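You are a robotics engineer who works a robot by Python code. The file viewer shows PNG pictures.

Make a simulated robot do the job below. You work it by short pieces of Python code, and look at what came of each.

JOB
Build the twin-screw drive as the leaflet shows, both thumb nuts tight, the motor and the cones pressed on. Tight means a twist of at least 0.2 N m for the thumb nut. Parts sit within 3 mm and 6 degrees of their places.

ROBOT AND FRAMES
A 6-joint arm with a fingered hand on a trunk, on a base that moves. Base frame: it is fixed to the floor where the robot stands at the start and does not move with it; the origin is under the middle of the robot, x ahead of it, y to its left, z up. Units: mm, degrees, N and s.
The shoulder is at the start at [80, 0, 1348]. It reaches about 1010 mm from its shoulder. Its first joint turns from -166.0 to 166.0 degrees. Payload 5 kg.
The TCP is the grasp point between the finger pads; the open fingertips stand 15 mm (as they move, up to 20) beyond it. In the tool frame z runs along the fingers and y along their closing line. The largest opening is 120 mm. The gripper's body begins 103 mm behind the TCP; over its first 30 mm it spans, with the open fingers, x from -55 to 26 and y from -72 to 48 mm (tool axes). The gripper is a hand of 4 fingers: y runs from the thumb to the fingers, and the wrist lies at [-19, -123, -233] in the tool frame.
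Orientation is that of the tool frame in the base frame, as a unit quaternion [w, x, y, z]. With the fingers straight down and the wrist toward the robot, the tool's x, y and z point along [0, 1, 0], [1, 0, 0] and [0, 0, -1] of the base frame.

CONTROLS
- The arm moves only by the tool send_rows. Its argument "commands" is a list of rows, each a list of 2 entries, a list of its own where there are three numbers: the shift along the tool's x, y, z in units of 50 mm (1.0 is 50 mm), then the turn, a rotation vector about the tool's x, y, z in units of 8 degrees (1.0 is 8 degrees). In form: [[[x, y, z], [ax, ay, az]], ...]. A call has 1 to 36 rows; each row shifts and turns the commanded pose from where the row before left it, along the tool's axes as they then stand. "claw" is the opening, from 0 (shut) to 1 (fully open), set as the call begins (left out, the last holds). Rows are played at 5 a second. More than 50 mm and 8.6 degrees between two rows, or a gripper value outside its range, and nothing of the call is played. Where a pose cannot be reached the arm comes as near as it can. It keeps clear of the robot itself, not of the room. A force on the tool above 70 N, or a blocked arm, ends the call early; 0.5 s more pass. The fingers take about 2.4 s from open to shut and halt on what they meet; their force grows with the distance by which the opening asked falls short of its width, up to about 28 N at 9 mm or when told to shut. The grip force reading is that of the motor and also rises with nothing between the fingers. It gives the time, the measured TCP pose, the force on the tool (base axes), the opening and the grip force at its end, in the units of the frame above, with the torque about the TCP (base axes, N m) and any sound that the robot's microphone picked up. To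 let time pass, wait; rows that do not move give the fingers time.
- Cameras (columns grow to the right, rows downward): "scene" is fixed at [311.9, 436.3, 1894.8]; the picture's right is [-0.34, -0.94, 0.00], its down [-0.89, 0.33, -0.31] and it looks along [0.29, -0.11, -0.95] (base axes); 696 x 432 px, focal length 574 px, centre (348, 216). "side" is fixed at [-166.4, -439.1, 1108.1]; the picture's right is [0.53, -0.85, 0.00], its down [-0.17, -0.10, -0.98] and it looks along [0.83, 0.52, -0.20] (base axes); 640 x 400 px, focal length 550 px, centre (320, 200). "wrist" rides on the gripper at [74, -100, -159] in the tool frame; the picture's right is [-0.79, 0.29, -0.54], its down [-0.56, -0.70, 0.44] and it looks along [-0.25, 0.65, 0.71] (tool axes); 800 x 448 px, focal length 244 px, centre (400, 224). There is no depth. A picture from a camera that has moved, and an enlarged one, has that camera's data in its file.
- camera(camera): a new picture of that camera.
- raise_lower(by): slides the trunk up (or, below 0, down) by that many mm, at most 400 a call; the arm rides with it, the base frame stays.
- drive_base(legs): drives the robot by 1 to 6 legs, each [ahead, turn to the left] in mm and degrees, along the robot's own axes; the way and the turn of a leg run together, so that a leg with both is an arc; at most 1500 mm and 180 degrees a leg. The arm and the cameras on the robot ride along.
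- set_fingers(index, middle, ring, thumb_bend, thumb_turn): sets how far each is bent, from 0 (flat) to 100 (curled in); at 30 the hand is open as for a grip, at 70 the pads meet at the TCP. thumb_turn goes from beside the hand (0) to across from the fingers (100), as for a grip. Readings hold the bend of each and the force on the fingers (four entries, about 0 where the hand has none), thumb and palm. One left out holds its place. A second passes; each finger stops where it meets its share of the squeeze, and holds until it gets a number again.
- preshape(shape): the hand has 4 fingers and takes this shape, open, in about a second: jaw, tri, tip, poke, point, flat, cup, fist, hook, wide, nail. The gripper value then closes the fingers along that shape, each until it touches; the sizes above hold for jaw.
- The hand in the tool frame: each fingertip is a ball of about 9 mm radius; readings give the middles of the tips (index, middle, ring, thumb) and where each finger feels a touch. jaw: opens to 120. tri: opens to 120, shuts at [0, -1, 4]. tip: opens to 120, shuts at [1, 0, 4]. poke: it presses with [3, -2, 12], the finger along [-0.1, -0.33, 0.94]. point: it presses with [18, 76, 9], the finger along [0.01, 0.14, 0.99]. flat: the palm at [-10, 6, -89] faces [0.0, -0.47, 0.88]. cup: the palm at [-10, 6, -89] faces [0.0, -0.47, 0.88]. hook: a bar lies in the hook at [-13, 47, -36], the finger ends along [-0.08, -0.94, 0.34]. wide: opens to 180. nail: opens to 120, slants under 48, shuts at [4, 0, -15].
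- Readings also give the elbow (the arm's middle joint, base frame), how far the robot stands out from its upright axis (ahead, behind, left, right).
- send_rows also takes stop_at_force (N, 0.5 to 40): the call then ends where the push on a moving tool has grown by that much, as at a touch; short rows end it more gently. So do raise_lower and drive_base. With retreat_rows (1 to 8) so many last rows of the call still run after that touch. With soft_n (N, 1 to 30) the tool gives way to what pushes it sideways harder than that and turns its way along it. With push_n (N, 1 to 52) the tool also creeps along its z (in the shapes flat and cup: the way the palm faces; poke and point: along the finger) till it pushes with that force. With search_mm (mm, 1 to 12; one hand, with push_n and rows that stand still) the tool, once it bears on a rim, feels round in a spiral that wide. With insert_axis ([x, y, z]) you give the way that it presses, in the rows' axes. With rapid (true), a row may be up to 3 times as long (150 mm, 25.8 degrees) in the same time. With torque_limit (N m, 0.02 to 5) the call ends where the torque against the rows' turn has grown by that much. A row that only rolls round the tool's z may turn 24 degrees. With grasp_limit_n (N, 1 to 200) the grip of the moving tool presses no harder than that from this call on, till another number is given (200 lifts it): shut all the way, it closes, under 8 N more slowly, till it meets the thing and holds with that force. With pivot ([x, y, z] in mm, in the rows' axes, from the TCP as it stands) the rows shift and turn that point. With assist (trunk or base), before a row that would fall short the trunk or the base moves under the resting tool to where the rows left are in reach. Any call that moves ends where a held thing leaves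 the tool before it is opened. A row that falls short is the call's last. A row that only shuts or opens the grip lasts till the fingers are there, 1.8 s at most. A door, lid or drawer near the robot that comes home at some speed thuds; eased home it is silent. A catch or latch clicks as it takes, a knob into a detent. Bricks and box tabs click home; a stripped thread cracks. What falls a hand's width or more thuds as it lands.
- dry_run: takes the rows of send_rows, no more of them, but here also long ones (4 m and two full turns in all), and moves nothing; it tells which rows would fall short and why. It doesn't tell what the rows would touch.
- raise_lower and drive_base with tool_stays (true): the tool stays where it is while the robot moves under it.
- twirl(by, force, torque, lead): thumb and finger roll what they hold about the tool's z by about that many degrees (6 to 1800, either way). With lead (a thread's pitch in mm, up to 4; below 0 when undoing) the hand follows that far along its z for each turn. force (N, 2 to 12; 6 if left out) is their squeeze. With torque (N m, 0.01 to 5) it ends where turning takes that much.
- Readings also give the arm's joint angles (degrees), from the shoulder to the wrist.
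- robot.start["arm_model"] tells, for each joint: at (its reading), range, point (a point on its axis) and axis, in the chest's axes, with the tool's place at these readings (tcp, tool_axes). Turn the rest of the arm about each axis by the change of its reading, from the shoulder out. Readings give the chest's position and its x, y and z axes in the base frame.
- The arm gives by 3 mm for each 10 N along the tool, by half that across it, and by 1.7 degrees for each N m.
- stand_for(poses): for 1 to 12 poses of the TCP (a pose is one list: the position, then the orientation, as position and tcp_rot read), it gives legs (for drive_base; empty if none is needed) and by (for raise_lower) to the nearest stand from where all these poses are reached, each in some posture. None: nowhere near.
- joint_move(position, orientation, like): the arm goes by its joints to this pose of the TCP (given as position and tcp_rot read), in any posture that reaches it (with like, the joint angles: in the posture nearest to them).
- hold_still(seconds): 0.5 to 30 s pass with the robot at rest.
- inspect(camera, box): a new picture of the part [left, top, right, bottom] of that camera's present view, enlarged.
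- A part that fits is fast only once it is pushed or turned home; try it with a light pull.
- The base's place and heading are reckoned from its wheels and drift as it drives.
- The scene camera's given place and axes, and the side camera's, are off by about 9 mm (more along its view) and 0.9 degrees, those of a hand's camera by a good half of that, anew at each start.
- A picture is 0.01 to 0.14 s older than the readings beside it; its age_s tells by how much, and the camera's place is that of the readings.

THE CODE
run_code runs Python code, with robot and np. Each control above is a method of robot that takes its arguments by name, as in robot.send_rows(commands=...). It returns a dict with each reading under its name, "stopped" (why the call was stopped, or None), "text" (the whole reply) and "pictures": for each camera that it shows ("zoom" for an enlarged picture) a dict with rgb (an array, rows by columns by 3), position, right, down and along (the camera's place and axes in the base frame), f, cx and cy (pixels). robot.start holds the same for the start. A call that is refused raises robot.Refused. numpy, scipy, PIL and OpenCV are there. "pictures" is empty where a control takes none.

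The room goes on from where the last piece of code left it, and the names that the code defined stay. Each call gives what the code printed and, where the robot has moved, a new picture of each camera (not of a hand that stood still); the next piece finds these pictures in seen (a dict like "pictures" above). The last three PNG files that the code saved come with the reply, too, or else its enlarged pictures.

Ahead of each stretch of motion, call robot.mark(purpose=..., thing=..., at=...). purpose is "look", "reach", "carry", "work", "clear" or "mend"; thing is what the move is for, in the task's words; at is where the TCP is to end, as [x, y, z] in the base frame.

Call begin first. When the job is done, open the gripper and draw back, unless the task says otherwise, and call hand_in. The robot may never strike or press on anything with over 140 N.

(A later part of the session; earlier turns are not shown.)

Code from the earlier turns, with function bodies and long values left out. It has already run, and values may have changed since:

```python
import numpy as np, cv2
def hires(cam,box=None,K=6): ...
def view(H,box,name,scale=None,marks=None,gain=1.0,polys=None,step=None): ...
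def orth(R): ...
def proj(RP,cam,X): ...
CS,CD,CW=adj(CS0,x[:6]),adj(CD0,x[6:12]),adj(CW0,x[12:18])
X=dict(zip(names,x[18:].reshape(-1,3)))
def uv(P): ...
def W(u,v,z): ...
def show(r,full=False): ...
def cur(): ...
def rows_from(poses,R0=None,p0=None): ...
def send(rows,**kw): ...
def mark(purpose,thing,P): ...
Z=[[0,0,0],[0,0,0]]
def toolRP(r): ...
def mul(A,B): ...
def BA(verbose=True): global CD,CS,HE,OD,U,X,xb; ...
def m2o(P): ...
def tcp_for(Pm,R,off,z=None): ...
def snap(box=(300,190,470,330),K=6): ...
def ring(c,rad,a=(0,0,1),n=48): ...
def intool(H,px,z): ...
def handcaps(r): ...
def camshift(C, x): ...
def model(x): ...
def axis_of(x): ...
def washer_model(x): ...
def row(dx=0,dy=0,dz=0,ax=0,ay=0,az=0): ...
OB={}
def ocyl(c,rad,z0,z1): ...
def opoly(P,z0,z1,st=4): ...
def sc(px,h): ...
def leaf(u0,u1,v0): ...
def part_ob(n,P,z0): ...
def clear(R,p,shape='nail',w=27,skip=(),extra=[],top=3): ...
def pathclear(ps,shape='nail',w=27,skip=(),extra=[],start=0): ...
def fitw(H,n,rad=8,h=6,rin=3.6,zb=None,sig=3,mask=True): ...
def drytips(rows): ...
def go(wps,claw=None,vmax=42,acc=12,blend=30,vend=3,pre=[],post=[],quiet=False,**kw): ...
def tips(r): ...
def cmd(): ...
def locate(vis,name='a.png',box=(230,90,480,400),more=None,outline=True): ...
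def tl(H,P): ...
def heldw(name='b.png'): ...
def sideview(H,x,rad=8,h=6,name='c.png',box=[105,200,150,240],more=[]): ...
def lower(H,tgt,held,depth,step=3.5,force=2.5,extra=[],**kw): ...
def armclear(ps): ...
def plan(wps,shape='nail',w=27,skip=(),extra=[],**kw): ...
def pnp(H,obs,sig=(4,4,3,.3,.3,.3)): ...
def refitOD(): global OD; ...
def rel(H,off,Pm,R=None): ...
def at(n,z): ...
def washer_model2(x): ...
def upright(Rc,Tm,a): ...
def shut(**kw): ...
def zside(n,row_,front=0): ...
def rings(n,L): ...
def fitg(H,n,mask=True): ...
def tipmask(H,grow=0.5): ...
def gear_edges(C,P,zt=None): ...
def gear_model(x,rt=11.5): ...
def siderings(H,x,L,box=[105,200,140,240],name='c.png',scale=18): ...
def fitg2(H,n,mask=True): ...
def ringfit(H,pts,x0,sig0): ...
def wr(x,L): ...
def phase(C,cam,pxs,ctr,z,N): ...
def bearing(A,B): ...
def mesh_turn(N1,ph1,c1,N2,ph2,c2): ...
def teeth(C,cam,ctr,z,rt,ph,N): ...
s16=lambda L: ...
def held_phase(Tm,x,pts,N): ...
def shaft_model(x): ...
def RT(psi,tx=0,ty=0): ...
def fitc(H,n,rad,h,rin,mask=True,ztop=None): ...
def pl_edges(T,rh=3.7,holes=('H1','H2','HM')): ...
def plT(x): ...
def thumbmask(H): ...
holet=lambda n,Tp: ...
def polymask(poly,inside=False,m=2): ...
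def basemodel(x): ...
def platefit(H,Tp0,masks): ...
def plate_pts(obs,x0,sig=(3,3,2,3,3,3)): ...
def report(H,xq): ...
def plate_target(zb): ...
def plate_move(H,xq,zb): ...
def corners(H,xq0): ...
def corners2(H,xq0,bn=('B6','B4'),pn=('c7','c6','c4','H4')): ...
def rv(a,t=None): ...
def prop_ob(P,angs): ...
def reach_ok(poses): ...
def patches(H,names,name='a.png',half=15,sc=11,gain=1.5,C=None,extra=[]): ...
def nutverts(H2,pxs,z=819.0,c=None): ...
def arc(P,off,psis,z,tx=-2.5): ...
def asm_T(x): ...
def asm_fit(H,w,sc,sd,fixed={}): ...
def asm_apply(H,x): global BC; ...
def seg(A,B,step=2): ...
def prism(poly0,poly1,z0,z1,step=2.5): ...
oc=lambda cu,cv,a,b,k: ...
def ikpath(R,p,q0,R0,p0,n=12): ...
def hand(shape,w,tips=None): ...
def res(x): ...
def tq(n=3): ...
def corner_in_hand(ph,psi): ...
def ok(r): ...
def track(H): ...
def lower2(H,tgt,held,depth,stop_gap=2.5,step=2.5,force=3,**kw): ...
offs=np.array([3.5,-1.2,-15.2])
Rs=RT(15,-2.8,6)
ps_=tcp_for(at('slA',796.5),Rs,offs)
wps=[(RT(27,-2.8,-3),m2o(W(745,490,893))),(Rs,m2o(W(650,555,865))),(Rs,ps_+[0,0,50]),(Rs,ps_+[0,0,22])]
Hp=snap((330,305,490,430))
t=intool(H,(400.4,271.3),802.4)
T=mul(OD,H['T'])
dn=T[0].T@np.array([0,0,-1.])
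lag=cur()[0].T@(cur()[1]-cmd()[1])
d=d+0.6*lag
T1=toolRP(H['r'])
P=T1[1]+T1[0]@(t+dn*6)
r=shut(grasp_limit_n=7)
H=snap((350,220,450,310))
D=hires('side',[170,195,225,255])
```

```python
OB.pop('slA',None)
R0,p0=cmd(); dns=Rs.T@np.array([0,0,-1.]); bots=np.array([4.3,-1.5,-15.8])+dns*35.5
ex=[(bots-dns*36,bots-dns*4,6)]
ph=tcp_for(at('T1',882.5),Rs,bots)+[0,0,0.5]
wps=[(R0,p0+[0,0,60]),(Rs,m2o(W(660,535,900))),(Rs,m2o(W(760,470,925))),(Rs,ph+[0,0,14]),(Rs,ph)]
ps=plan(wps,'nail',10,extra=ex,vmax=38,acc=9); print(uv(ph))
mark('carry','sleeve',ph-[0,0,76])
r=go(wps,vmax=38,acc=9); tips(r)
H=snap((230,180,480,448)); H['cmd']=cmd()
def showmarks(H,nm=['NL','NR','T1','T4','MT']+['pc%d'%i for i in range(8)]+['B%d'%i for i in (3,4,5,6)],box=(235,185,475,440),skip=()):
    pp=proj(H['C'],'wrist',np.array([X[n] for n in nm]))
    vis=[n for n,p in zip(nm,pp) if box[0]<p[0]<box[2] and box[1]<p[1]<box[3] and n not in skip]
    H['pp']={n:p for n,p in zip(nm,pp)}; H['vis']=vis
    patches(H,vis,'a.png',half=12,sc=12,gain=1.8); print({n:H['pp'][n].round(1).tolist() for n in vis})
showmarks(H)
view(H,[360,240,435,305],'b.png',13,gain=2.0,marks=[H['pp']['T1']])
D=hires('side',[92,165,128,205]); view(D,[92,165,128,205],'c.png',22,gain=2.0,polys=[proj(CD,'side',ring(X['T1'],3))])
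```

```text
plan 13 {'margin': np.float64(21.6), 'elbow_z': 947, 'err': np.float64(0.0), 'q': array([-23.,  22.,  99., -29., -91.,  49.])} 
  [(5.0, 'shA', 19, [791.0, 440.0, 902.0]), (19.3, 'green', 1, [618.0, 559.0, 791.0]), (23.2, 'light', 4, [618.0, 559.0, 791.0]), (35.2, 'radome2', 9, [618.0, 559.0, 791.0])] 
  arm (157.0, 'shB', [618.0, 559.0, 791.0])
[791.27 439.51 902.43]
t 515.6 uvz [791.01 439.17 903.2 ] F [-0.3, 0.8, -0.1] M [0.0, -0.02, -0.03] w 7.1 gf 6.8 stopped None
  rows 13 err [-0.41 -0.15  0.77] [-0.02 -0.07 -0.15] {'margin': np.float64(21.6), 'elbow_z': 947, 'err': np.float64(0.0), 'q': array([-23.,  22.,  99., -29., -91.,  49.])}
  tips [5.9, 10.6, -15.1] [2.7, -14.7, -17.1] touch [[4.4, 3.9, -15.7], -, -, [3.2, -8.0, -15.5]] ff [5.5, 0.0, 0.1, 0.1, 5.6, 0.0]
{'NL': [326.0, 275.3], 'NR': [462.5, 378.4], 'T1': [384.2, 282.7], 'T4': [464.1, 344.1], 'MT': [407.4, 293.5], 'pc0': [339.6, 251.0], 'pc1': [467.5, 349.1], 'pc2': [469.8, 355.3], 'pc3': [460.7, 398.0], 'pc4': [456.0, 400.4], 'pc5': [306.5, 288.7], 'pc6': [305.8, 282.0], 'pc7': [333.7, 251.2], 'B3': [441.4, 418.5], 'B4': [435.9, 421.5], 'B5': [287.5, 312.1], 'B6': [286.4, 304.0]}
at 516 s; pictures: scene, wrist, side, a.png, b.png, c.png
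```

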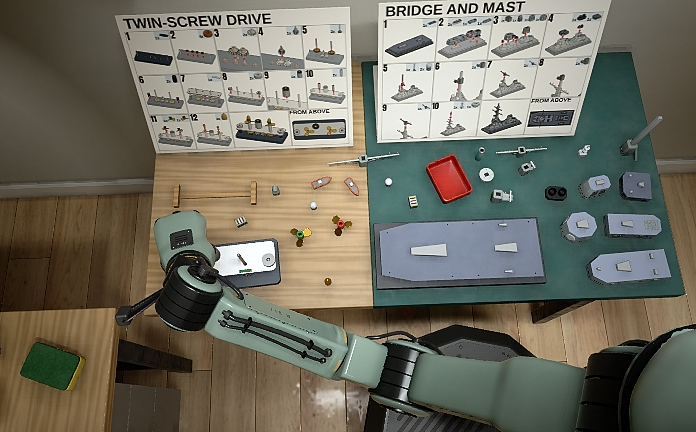

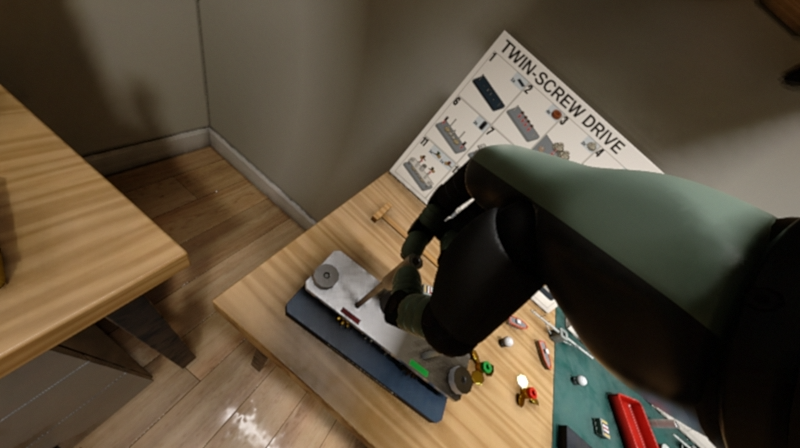

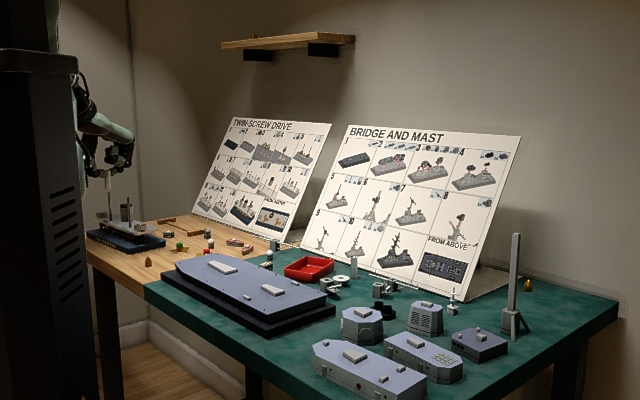

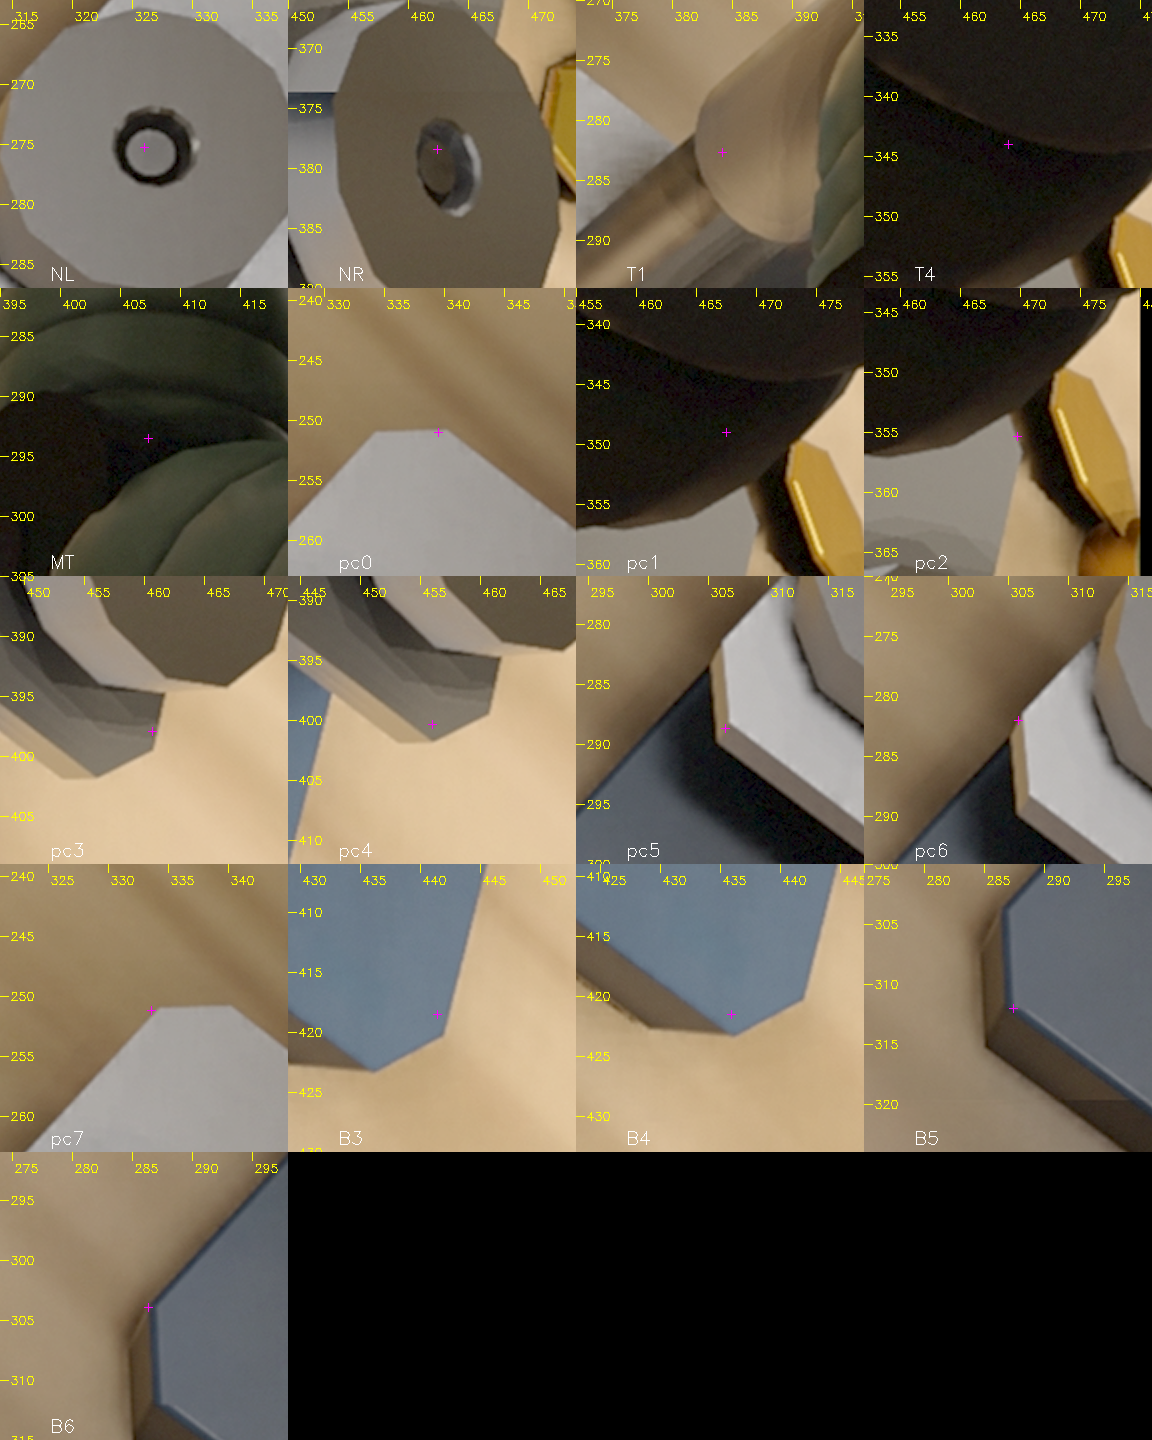

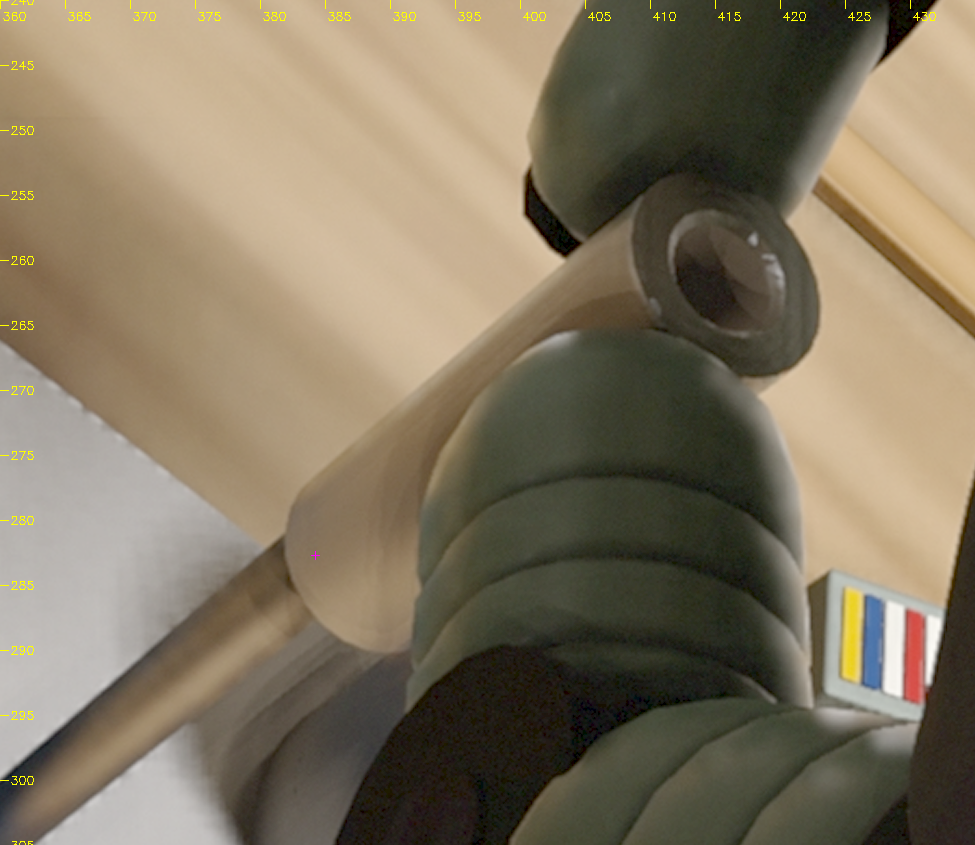

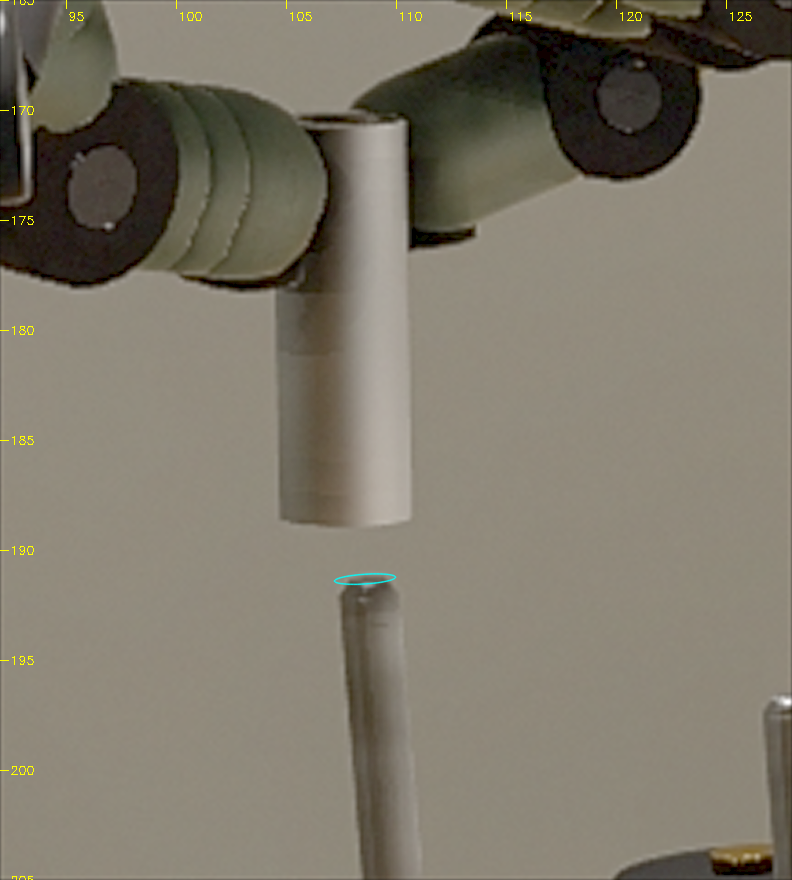

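```python
pnp(H,{'pc0':(340.35,250.85),'pc7':(334.3,251.0),'pc3':(460.85,399.5),'pc4':(456.1,401.8),'pc5':(306.85,288.6),'pc6':(306.3,281.85),'B3':(442.0,420.25),'B4':(436.25,423.3),'B5':(287.2,312),'B6':(286.6,303.85)})
so=np.array([0.12,0.22])
pts=[('wrist',0,42,[(415.8,261.1)],0.2),
('wrist',6.4,0,[(381.9,281.5),(383,277.8),(383.3,286.5),(386.5,289.5),(390,290.3)],0.25),
('side',0,0,[np.array([107.7,188.55])-so],0.06),('side',0,42,[np.array([107.55,170.45])-so],0.08)]
a0=-dns; x0=list(bots)+[np.degrees(np.arctan2(a0[0],-a0[2])),np.degrees(np.arctan2(a0[1],-a0[2]))]
xs=ringfit(H,pts,x0,np.array([3,3,3,5,5]))
a=axis_of(xs); T=H['Tm']; print('bottom',uv(T[1]+T[0]@xs[:3]),'top',uv(T[1]+T[0]@(xs[:3]+a*42)),'pin',uv(X['T1']),'tilt',np.degrees(np.arccos((T[0]@a)[2])),'pinch',xs[:3]+a*35.5)
L=[(6.4,0),(6.4,42),(3.8,42)]
view(H,[350,240,435,315],'b.png',12,gain=2.2,polys=[proj(HE,'wrist',ring(xs[:3]+a*z,q,a)) for q,z in L]+[proj(H['C2'],'wrist',ring(at('T1',z),3)) for z in (874,860,845,825,806.5)])
D=siderings(H,xs,L,box=[92,165,128,205],scale=22)
```

```text
pnp [ 0.4   0.6  -1.26 -0.19 -0.12  0.33] [-0.2  0.1 -0.   0.1  0.3  0.   0.4  0.1 -0.  -0.1 -0.1 -0.  -0.4 -0.1 -0.2 -0.2  0.3 -0.  -0.1 -0. ]
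  x [ 0.26 -6.   18.6   4.1   5.93] sd [0.16 0.17 0.19 0.48 0.47] res [ 1.3 -0.7  0.1  0.4  0.8  0.8  0.3 -1.   1.3 -2.4  1. ]
bottom [795.46 432.   882.73] top [794.84 434.43 924.66] pin [796.88 434.43 875.4 ] tilt 3.424126052541236 pinch [  2.78  -2.34 -16.62]
at 516 s; pictures: b.png, c.png
```

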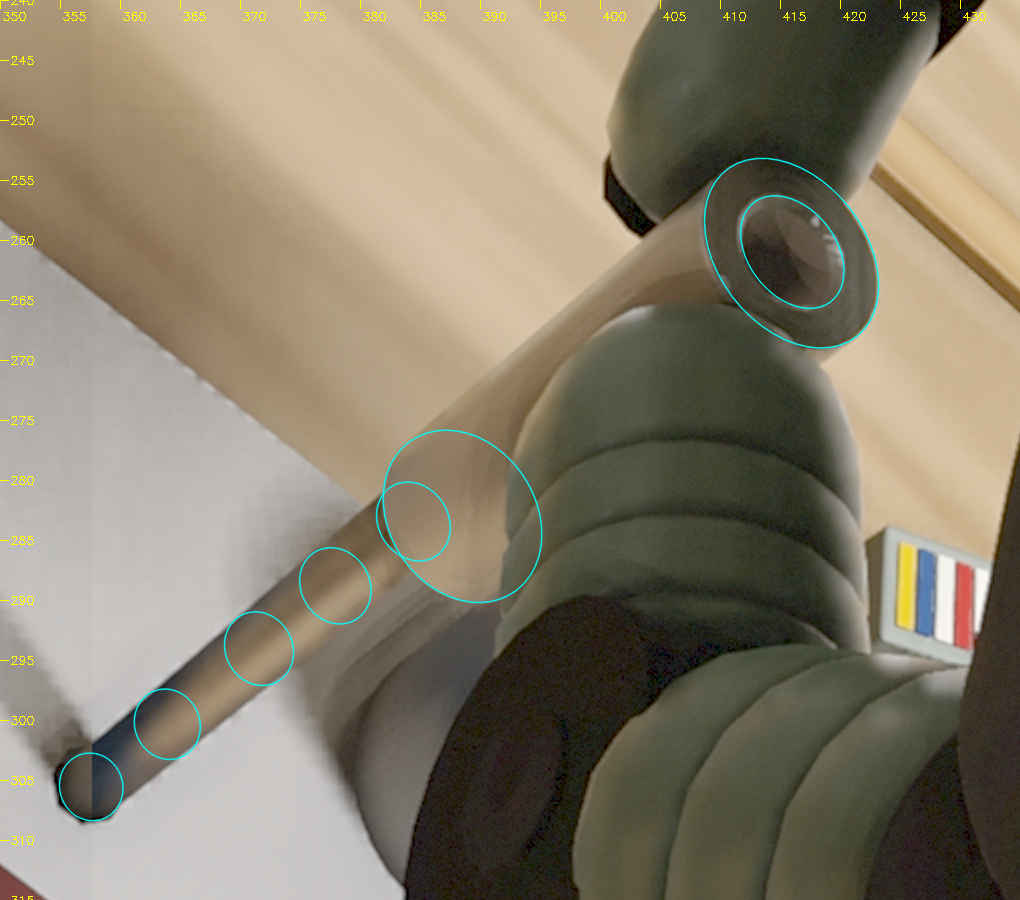

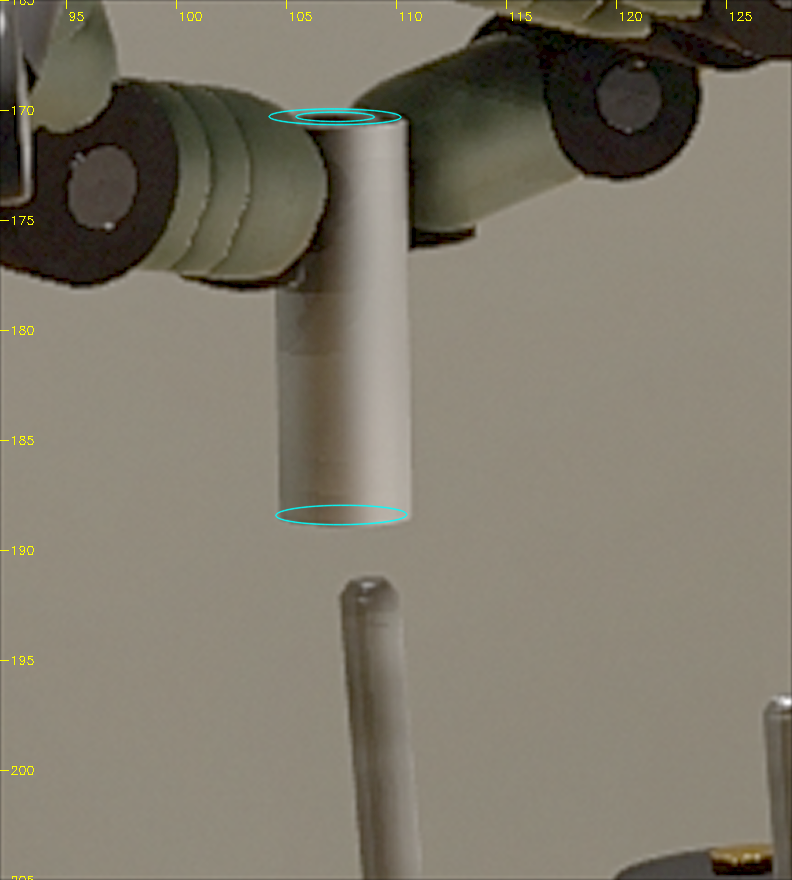

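```python
Rn=upright(H['cmd'][0],H['Tm'],a)
lag=cur()[1]-cmd()[1]
pn=rel(H,xs[:3],X['T1']+[0,0,3.5],Rn)+0.5*lag
R0,p0=cmd()
mid=(orth(R0*0.4+Rn*0.6),p0*0.4+pn*0.6)
r=send(rows_from([mid,(Rn,pn)],R0,p0),stop_at_force=2.5); show(r); tips(r)
T=track(H); print('bottom',uv(T[1]+T[0]@xs[:3]),'top',uv(T[1]+T[0]@(xs[:3]+a*42)),'pin',uv(X['T1']))
D=hires('side',[92,165,128,205]); view(D,[92,165,128,205],'c.png',22,gain=2.0,polys=[proj(CD,'side',ring(at('T1',z),6.4))+so for z in (878.9,920.9)])
H2=snap((350,240,435,315)); view(H2,[350,240,435,315],'b.png',12,gain=2.2,polys=[proj(HE,'wrist',ring(xs[:3]+a*z,q,a)) for q,z in L]+[proj(mul(T,HE),'wrist',ring(at('T1',z),3)) for z in (874,860,845,825,806.5)])
```

```text
t 516.4 uvz [793.08 441.45 897.8 ] F [-0.3, 0.1, 0.6] M [-0.01, 0.01, 0.0] w 6.6 gf 7.2 stopped None
  tips [5.9, 10.6, -15.1] [2.8, -15.1, -15.9] touch [[4.0, 3.7, -13.5], -, -, [3.5, -6.8, -16.4]] ff [6.2, 0.0, 0.0, 0.1, 6.0, 0.0]
bottom [797.23 435.37 877.04] top [797.27 435.37 919.04] pin [796.88 434.43 875.4 ]
at 516 s; pictures: scene, wrist, side, c.png, b.png
```

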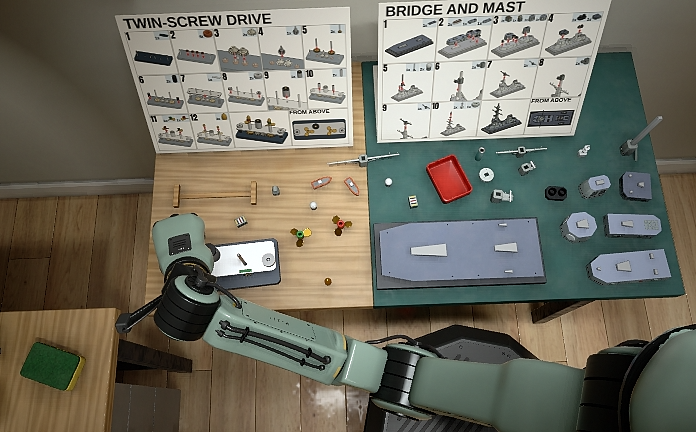

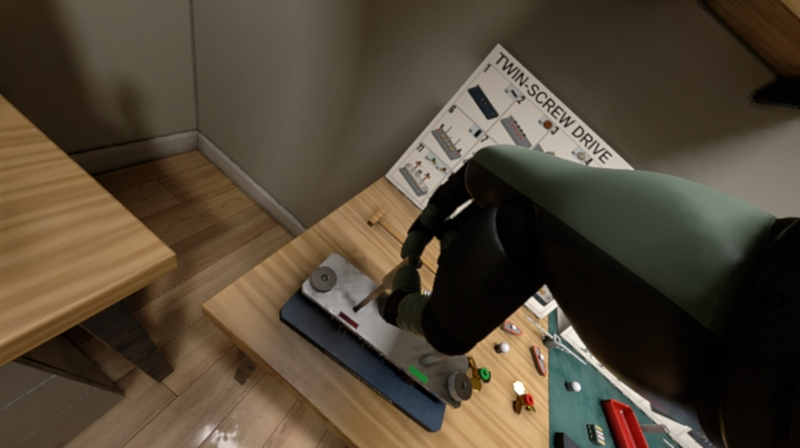

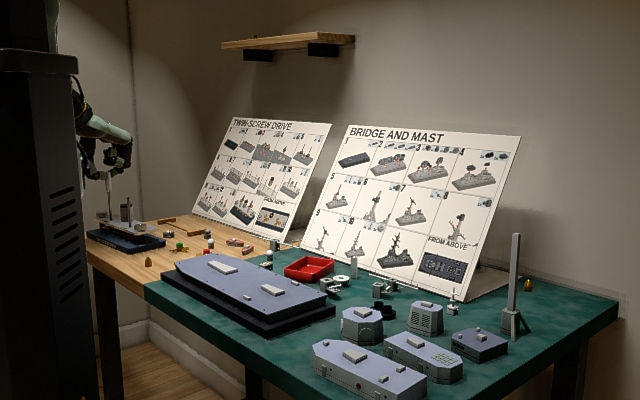

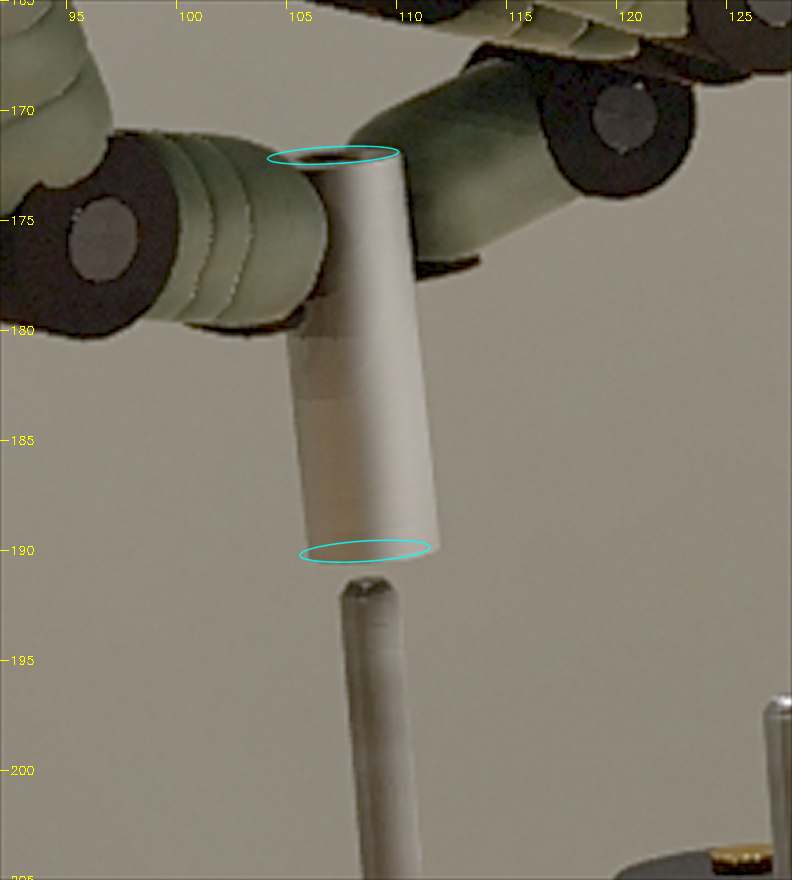

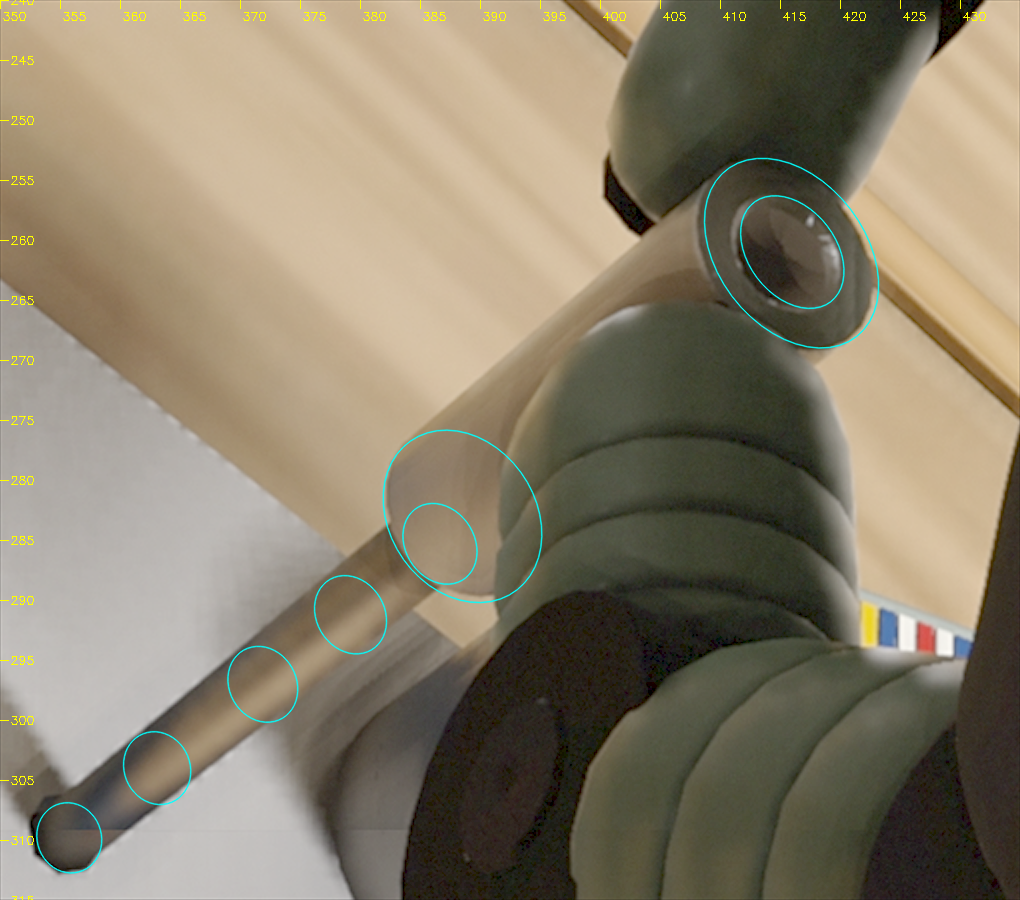

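```python
def wrow(du,dv,dz):
    """row for a shift given in table coordinates"""
    d=OD[0].T@(W(du,dv,dz)-W(0,0,0)); return row(*(cmd()[0].T@d))
print(cur()[1]-cmd()[1]); pA=cur()[1]
rows=[wrow(-0.2,-0.6,-1)]+[wrow(0,0,-3)]*3+[wrow(0,0,-5)]*11+[wrow(0,0,-2.5)]*4
r=send(rows,stop_at_force=4); show(r); tips(r); print('went',pA[2]-cur()[1][2],'of 72.2',uv(cur()[1])-uv(pA))
D=hires('side',[90,180,140,230]); view(D,[90,180,140,230],'c.png',18,gain=2.0,polys=[proj(CD,'side',ring(at('T1',z),6.4))+so for z in (806.5,848.5)])
H2=snap((350,220,450,315)); view(H2,[350,220,450,315],'b.png',9,gain=2.2)
```

```text
[ 0.78  0.15 -1.36]
t 521.1 uvz [793.32 440.54 825.8 ] F [1.0, 0.1, 1.3] M [0.0, -0.01, 0.01] w 7.1 gf 6.8 stopped stopped in row 19: the force on the tool changed by as much as was asked; the commanded pose now lies on the row's line, as far along as the tool got
  tips [5.9, 10.6, -15.1] [3.1, -14.9, -17.0] touch [[5.2, 5.2, -15.4], -, -, [3.6, -6.9, -15.3]] ff [6.9, 0.0, 0.1, 0.0, 6.8, 0.1]
went 72.0 of 72.2 [  0.24  -0.91 -72.  ]
at 521 s; pictures: scene, wrist, side, c.png, b.png
```

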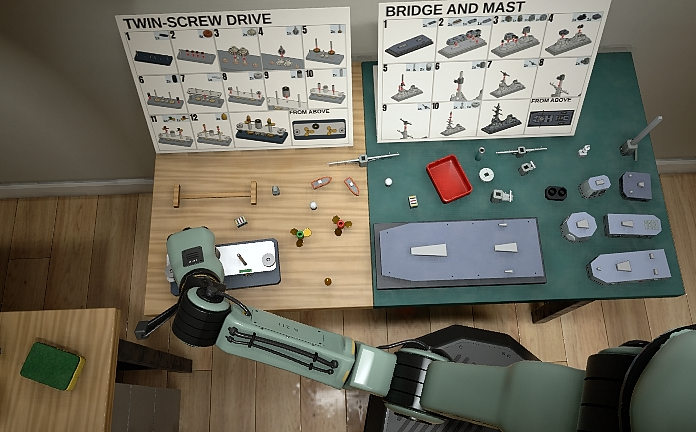

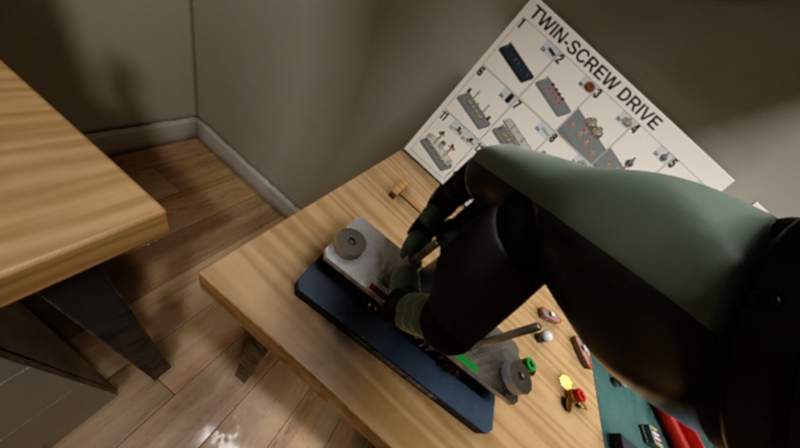

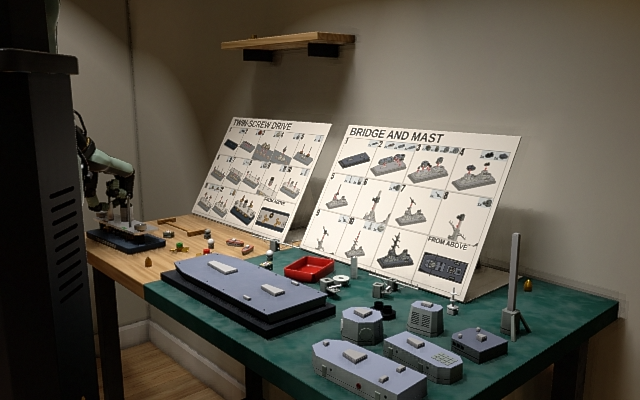

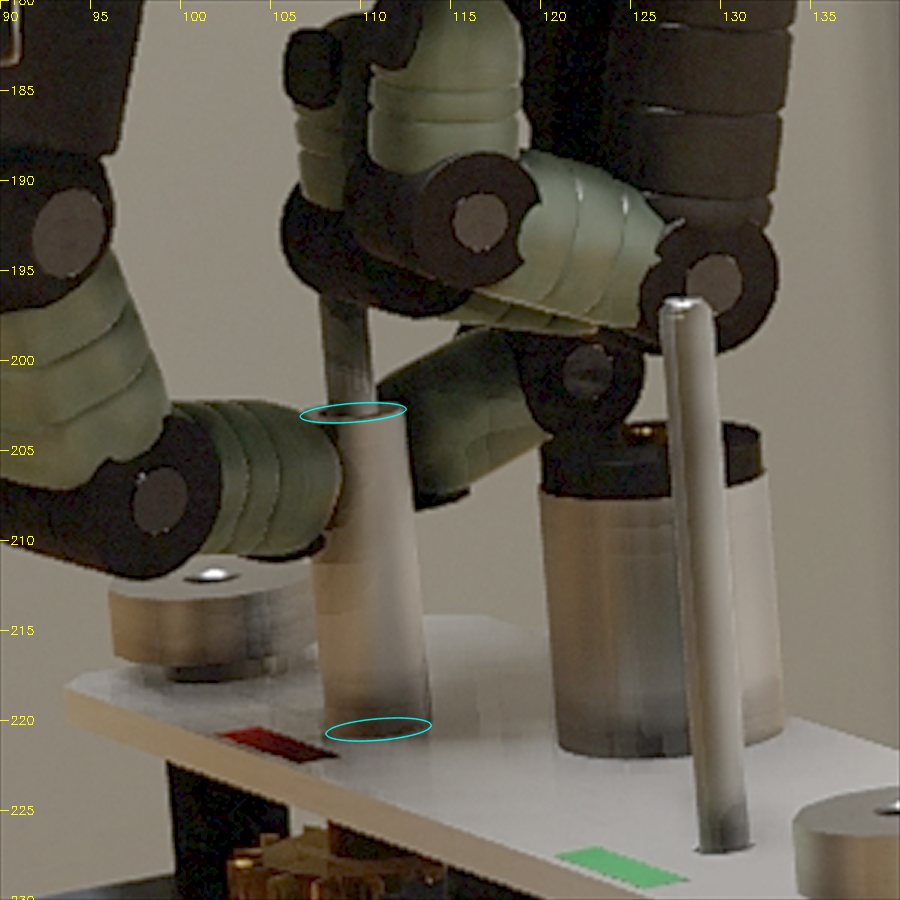

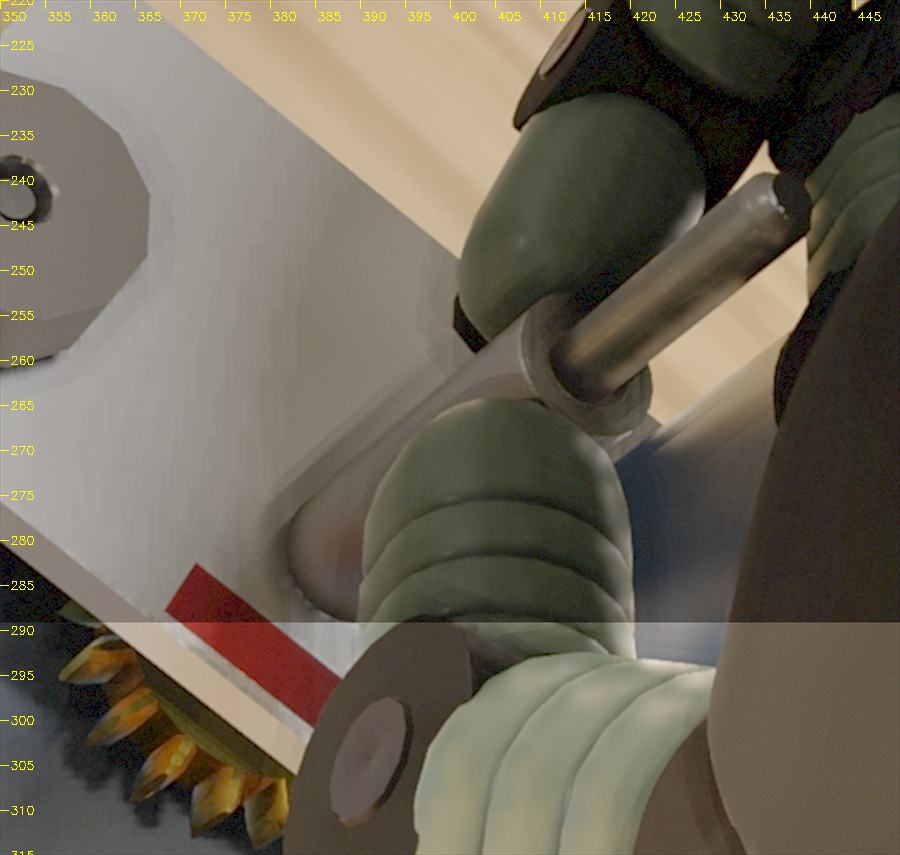

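```python
OB['slA']=part_ob('slA',X['P1'],806.5)
Rs=RT(0,-1.5,6); offs=np.array([3.0,-1.6,-15.5]); ps_=tcp_for(at('slB',796.3),Rs,offs)
R0,p0=cmd()
wps=[(R0,p0+[0,0,62]),(RT(12,-1,6),m2o(W(745,470,905))),(Rs,m2o(W(450,590,895))),(Rs,m2o(W(235,660,870))),(Rs,ps_+[0,0,45]),(Rs,ps_+[0,0,22])]
ps=plan(wps,'nail',23,skip=('shA','slA','motor'),acc=10)
print(pathclear(ps[:6],'nail',23))
print(robot.dry_run(commands=rows_from(ps,R0,p0))['text'][:200])
```

```text
plan 22 {'margin': np.float64(20.4), 'elbow_z': 943, 'err': np.float64(0.0), 'q': array([ 57.,   3., 108.,  11., -74.,  -7.])} 
  [(10.9, 'slB', 0, [220.0, 669.0, 803.0]), (19.6, 'leafR', 4, [220.0, 669.0, 803.0]), (33.2, 'plate2', 0, [793.0, 440.0, 836.0]), (34.9, 'dome', 0, [220.0, 669.0, 803.0])] 
  arm (165.8, 'b3', [220.0, 669.0, 803.0])
[(2.2, 'shA', 7, [793.0, 440.0, 836.0]), (2.7, 'slA', 0, [793.0, 440.0, 836.0]), (14.1, 'motor', 3, [793.0, 440.0, 836.0]), (33.2, 'plate2', 0, [793.0, 440.0, 836.0])]
every row is in reach
fingertips at the last pose, as now bent (base frame): [[715.0, 11.0, 818.0], [695.0, -6.0, 870.0], [685.0, -27.0, 876.0], [690.0, 16.0, 819.0]]
at 521 s; pictures: scene, wrist, side
```

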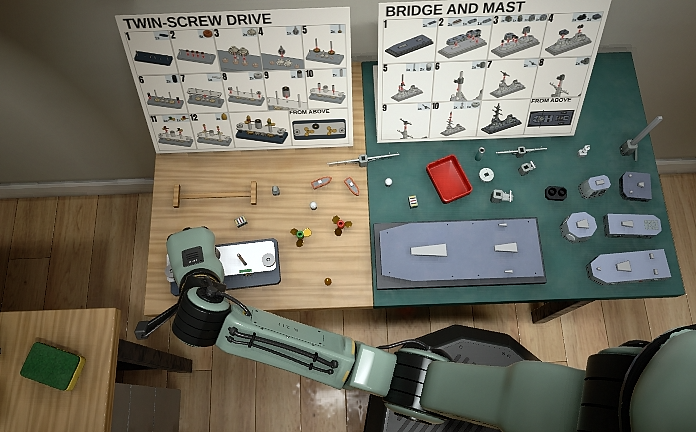

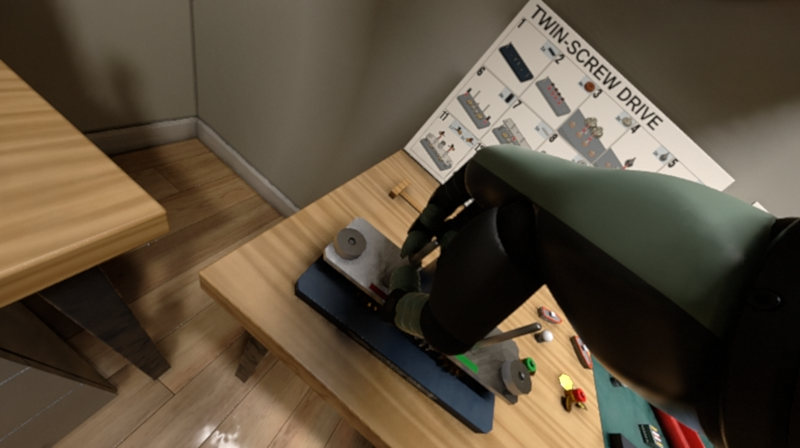

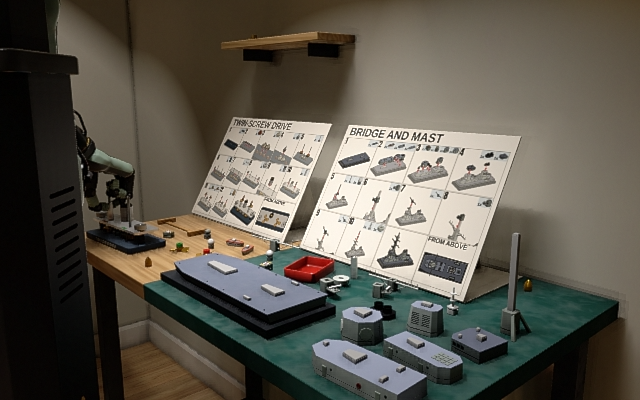

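```python
mark('clear','sleeve',p0+[0,0,50])
r=go([(R0,p0+R0@np.array([-1.5,0,0])+[0,0,50])],claw=23/120,pre=[Z,Z],vend=16,acc=9)
R0,p0=cmd()
wps=[(R0,p0+[0,0,14]),(RT(12,-1,6),m2o(W(745,470,905))),(Rs,m2o(W(450,590,895))),(Rs,m2o(W(235,660,870))),(Rs,ps_+[0,0,45]),(Rs,ps_+[0,0,23])]
ps=plan(wps,'nail',23,acc=10)
mark('reach','sleeve',ps_)
r=go(wps,acc=10); tips(r)
H=snap((350,220,450,310)); view(H,[350,220,450,310],'a.png',10,gain=1.6,polys=[proj(H['C'],'wrist',ring(at('slB',z),q)) for q,z in ((6.4,802.4),(6.4,760.7),(3.8,802.4))])
D=hires('side',[325,215,385,290]); view(D,[325,215,385,290],'b.png',12,gain=2.0,polys=[proj(CD,'side',ring(at('slB',z),6.4)) for z in (760.7,802.4)])
```

```text
t 523.5 uvz [789.25 441.92 874.2 ] F [-0.2, -0.2, -0.2] M [-0.02, -0.02, -0.01] w 22.7 gf 0.1 stopped None
  rows 6 err [ 0.66 -2.11 -1.56] [ 0.06 -0.03 -0.03] {'margin': np.float64(28.5), 'elbow_z': 975, 'err': np.float64(0.0), 'q': array([-25.,  20.,  96., -33., -87.,  52.])}
plan 21 {'margin': np.float64(20.4), 'elbow_z': 943, 'err': np.float64(0.0), 'q': array([ 57.,   3., 108.,  11., -74.,  -7.])} 
  [(11.6, 'slB', 0, [220.0, 669.0, 804.0]), (17.0, 'shA', 0, [789.0, 442.0, 884.0]), (20.1, 'leafR', 4, [220.0, 669.0, 804.0]), (35.5, 'shB', 1, [706.0, 486.0, 904.0])] 
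  arm (166.3, 'b3', [220.0, 669.0, 804.0])
t 528.0 uvz [221.09 668.48 801.8 ] F [0.4, 0.3, -0.1] M [-0.02, -0.02, 0.0] w 22.7 gf 0.1 stopped None
  rows 21 err [-0.03  1.31 -1.82] [ 0.06  0.03 -0.05] {'margin': np.float64(20.4), 'elbow_z': 943, 'err': np.float64(0.0), 'q': array([ 57.,   3., 108.,  11., -74.,  -7.])}
  tips [3.7, 21.1, -14.5] [2.3, -21.3, -17.3] touch None ff [0.0, 0.0, 0.0, 0.0, 0.1, 0.0]
at 528 s; pictures: scene, wrist, side, a.png, b.png
```

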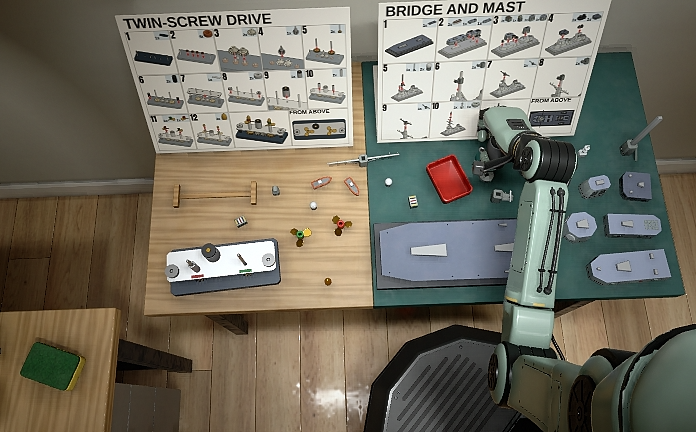

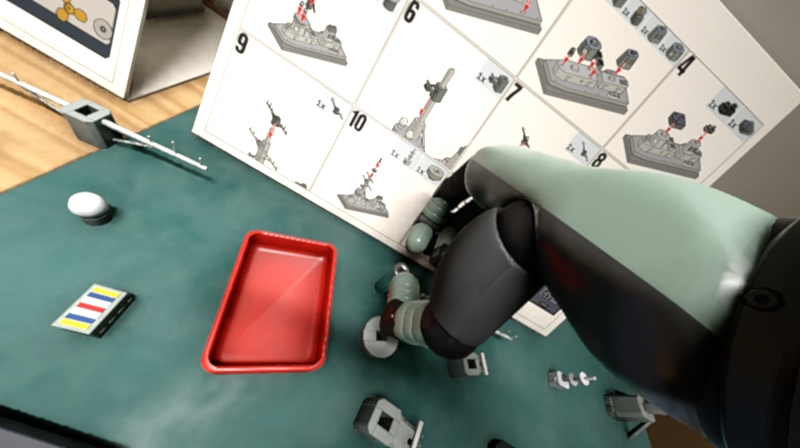

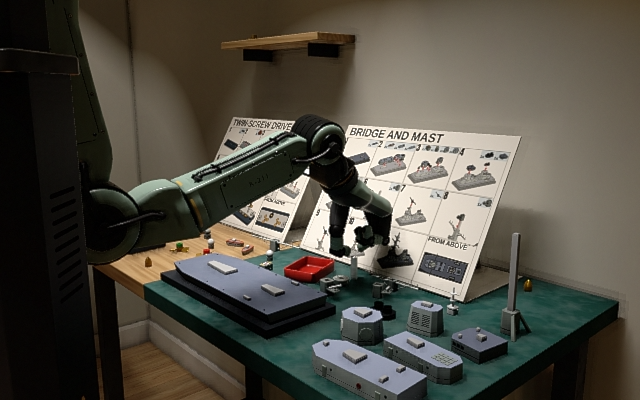

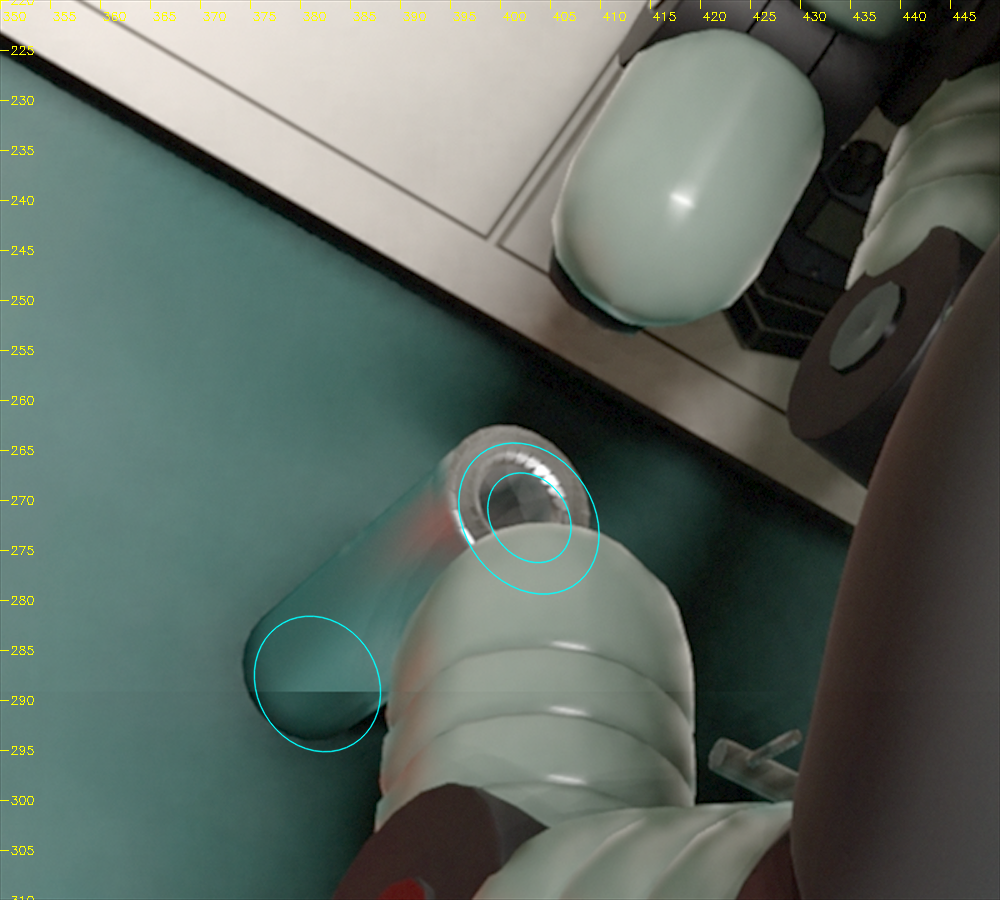

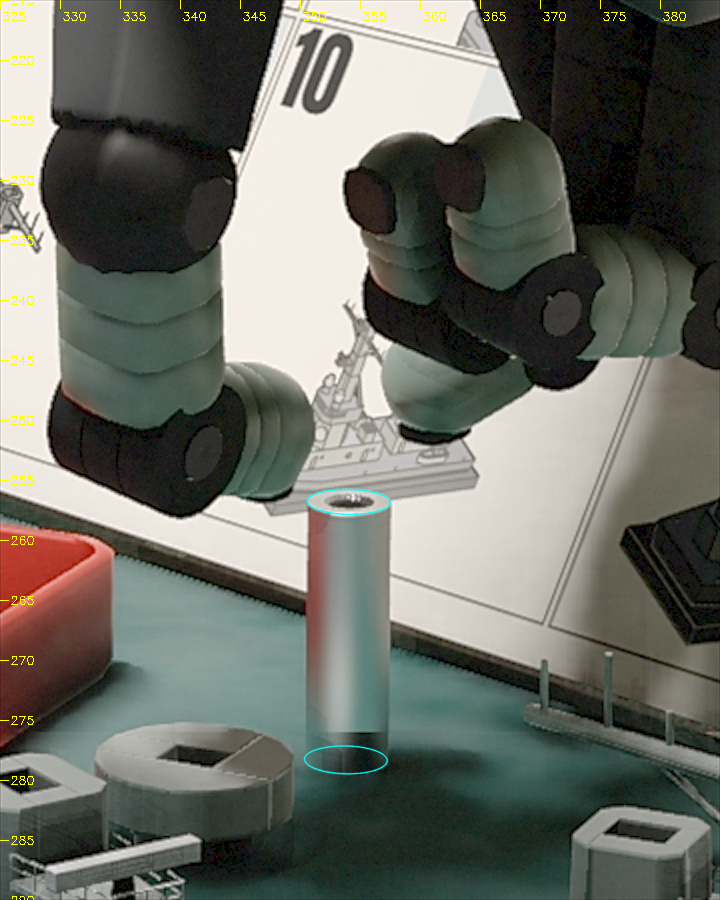

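```python
t=intool(H,(401.9,270.0),802.4); T=mul(OD,H['T']); dn=T[0].T@np.array([0,0,-1.]); d=t+dn*6.0-offs
lag=cur()[0].T@(cur()[1]-cmd()[1]); print(t,d,lag)
d=d+0.4*lag
r=send([row(*(d*k)) for k in (.25,.25,.22,.18,.1)],stop_at_force=3); show(r)
T1=toolRP(H['r']); P=T1[1]+T1[0]@(t+dn*6); g=cur()[0].T@(P-cur()[1]); print('grip pt now',g)
if r['stopped'] is None and abs(g[0]-offs[0])<1.3 and abs(g[1]-offs[1])<1.6:
    r=shut(grasp_limit_n=7)
H=snap((350,220,450,310)); view(H,[350,220,450,310],'a.png',10,gain=1.6)
D=hires('side',[325,215,385,290]); view(D,[325,215,385,290],'b.png',12,gain=2.0,polys=[proj(CD,'side',ring(at('slB',z),6.4)) for z in (760.7,802.4)])
```

```text
[ 1.45 -0.53 -0.87] [-2.19  0.92 20.6 ] [ 0.93 -0.77  1.48]
t 529.3 uvz [220.13 669.09 781.4 ] F [0.3, -0.3, 0.7] M [0.01, 0.03, 0.02] w 22.7 gf 0.0 stopped None
grip pt now [  3.96  -0.79 -15.09]
t 530.8 uvz [220.07 669.22 781.3 ] F [-0.7, -0.3, -0.6] M [0.02, 0.0, 0.01] w 6.7 gf 7.1 stopped None
  tips [5.5, 10.5, -14.4] [2.6, -15.9, -16.4] touch [[4.2, 4.3, -15.2], -, -, [5.1, -8.3, -16.8]] ff [5.3, 0.0, 0.0, 0.0, 5.2, 0.0]
at 531 s; pictures: scene, wrist, side, a.png, b.png
```

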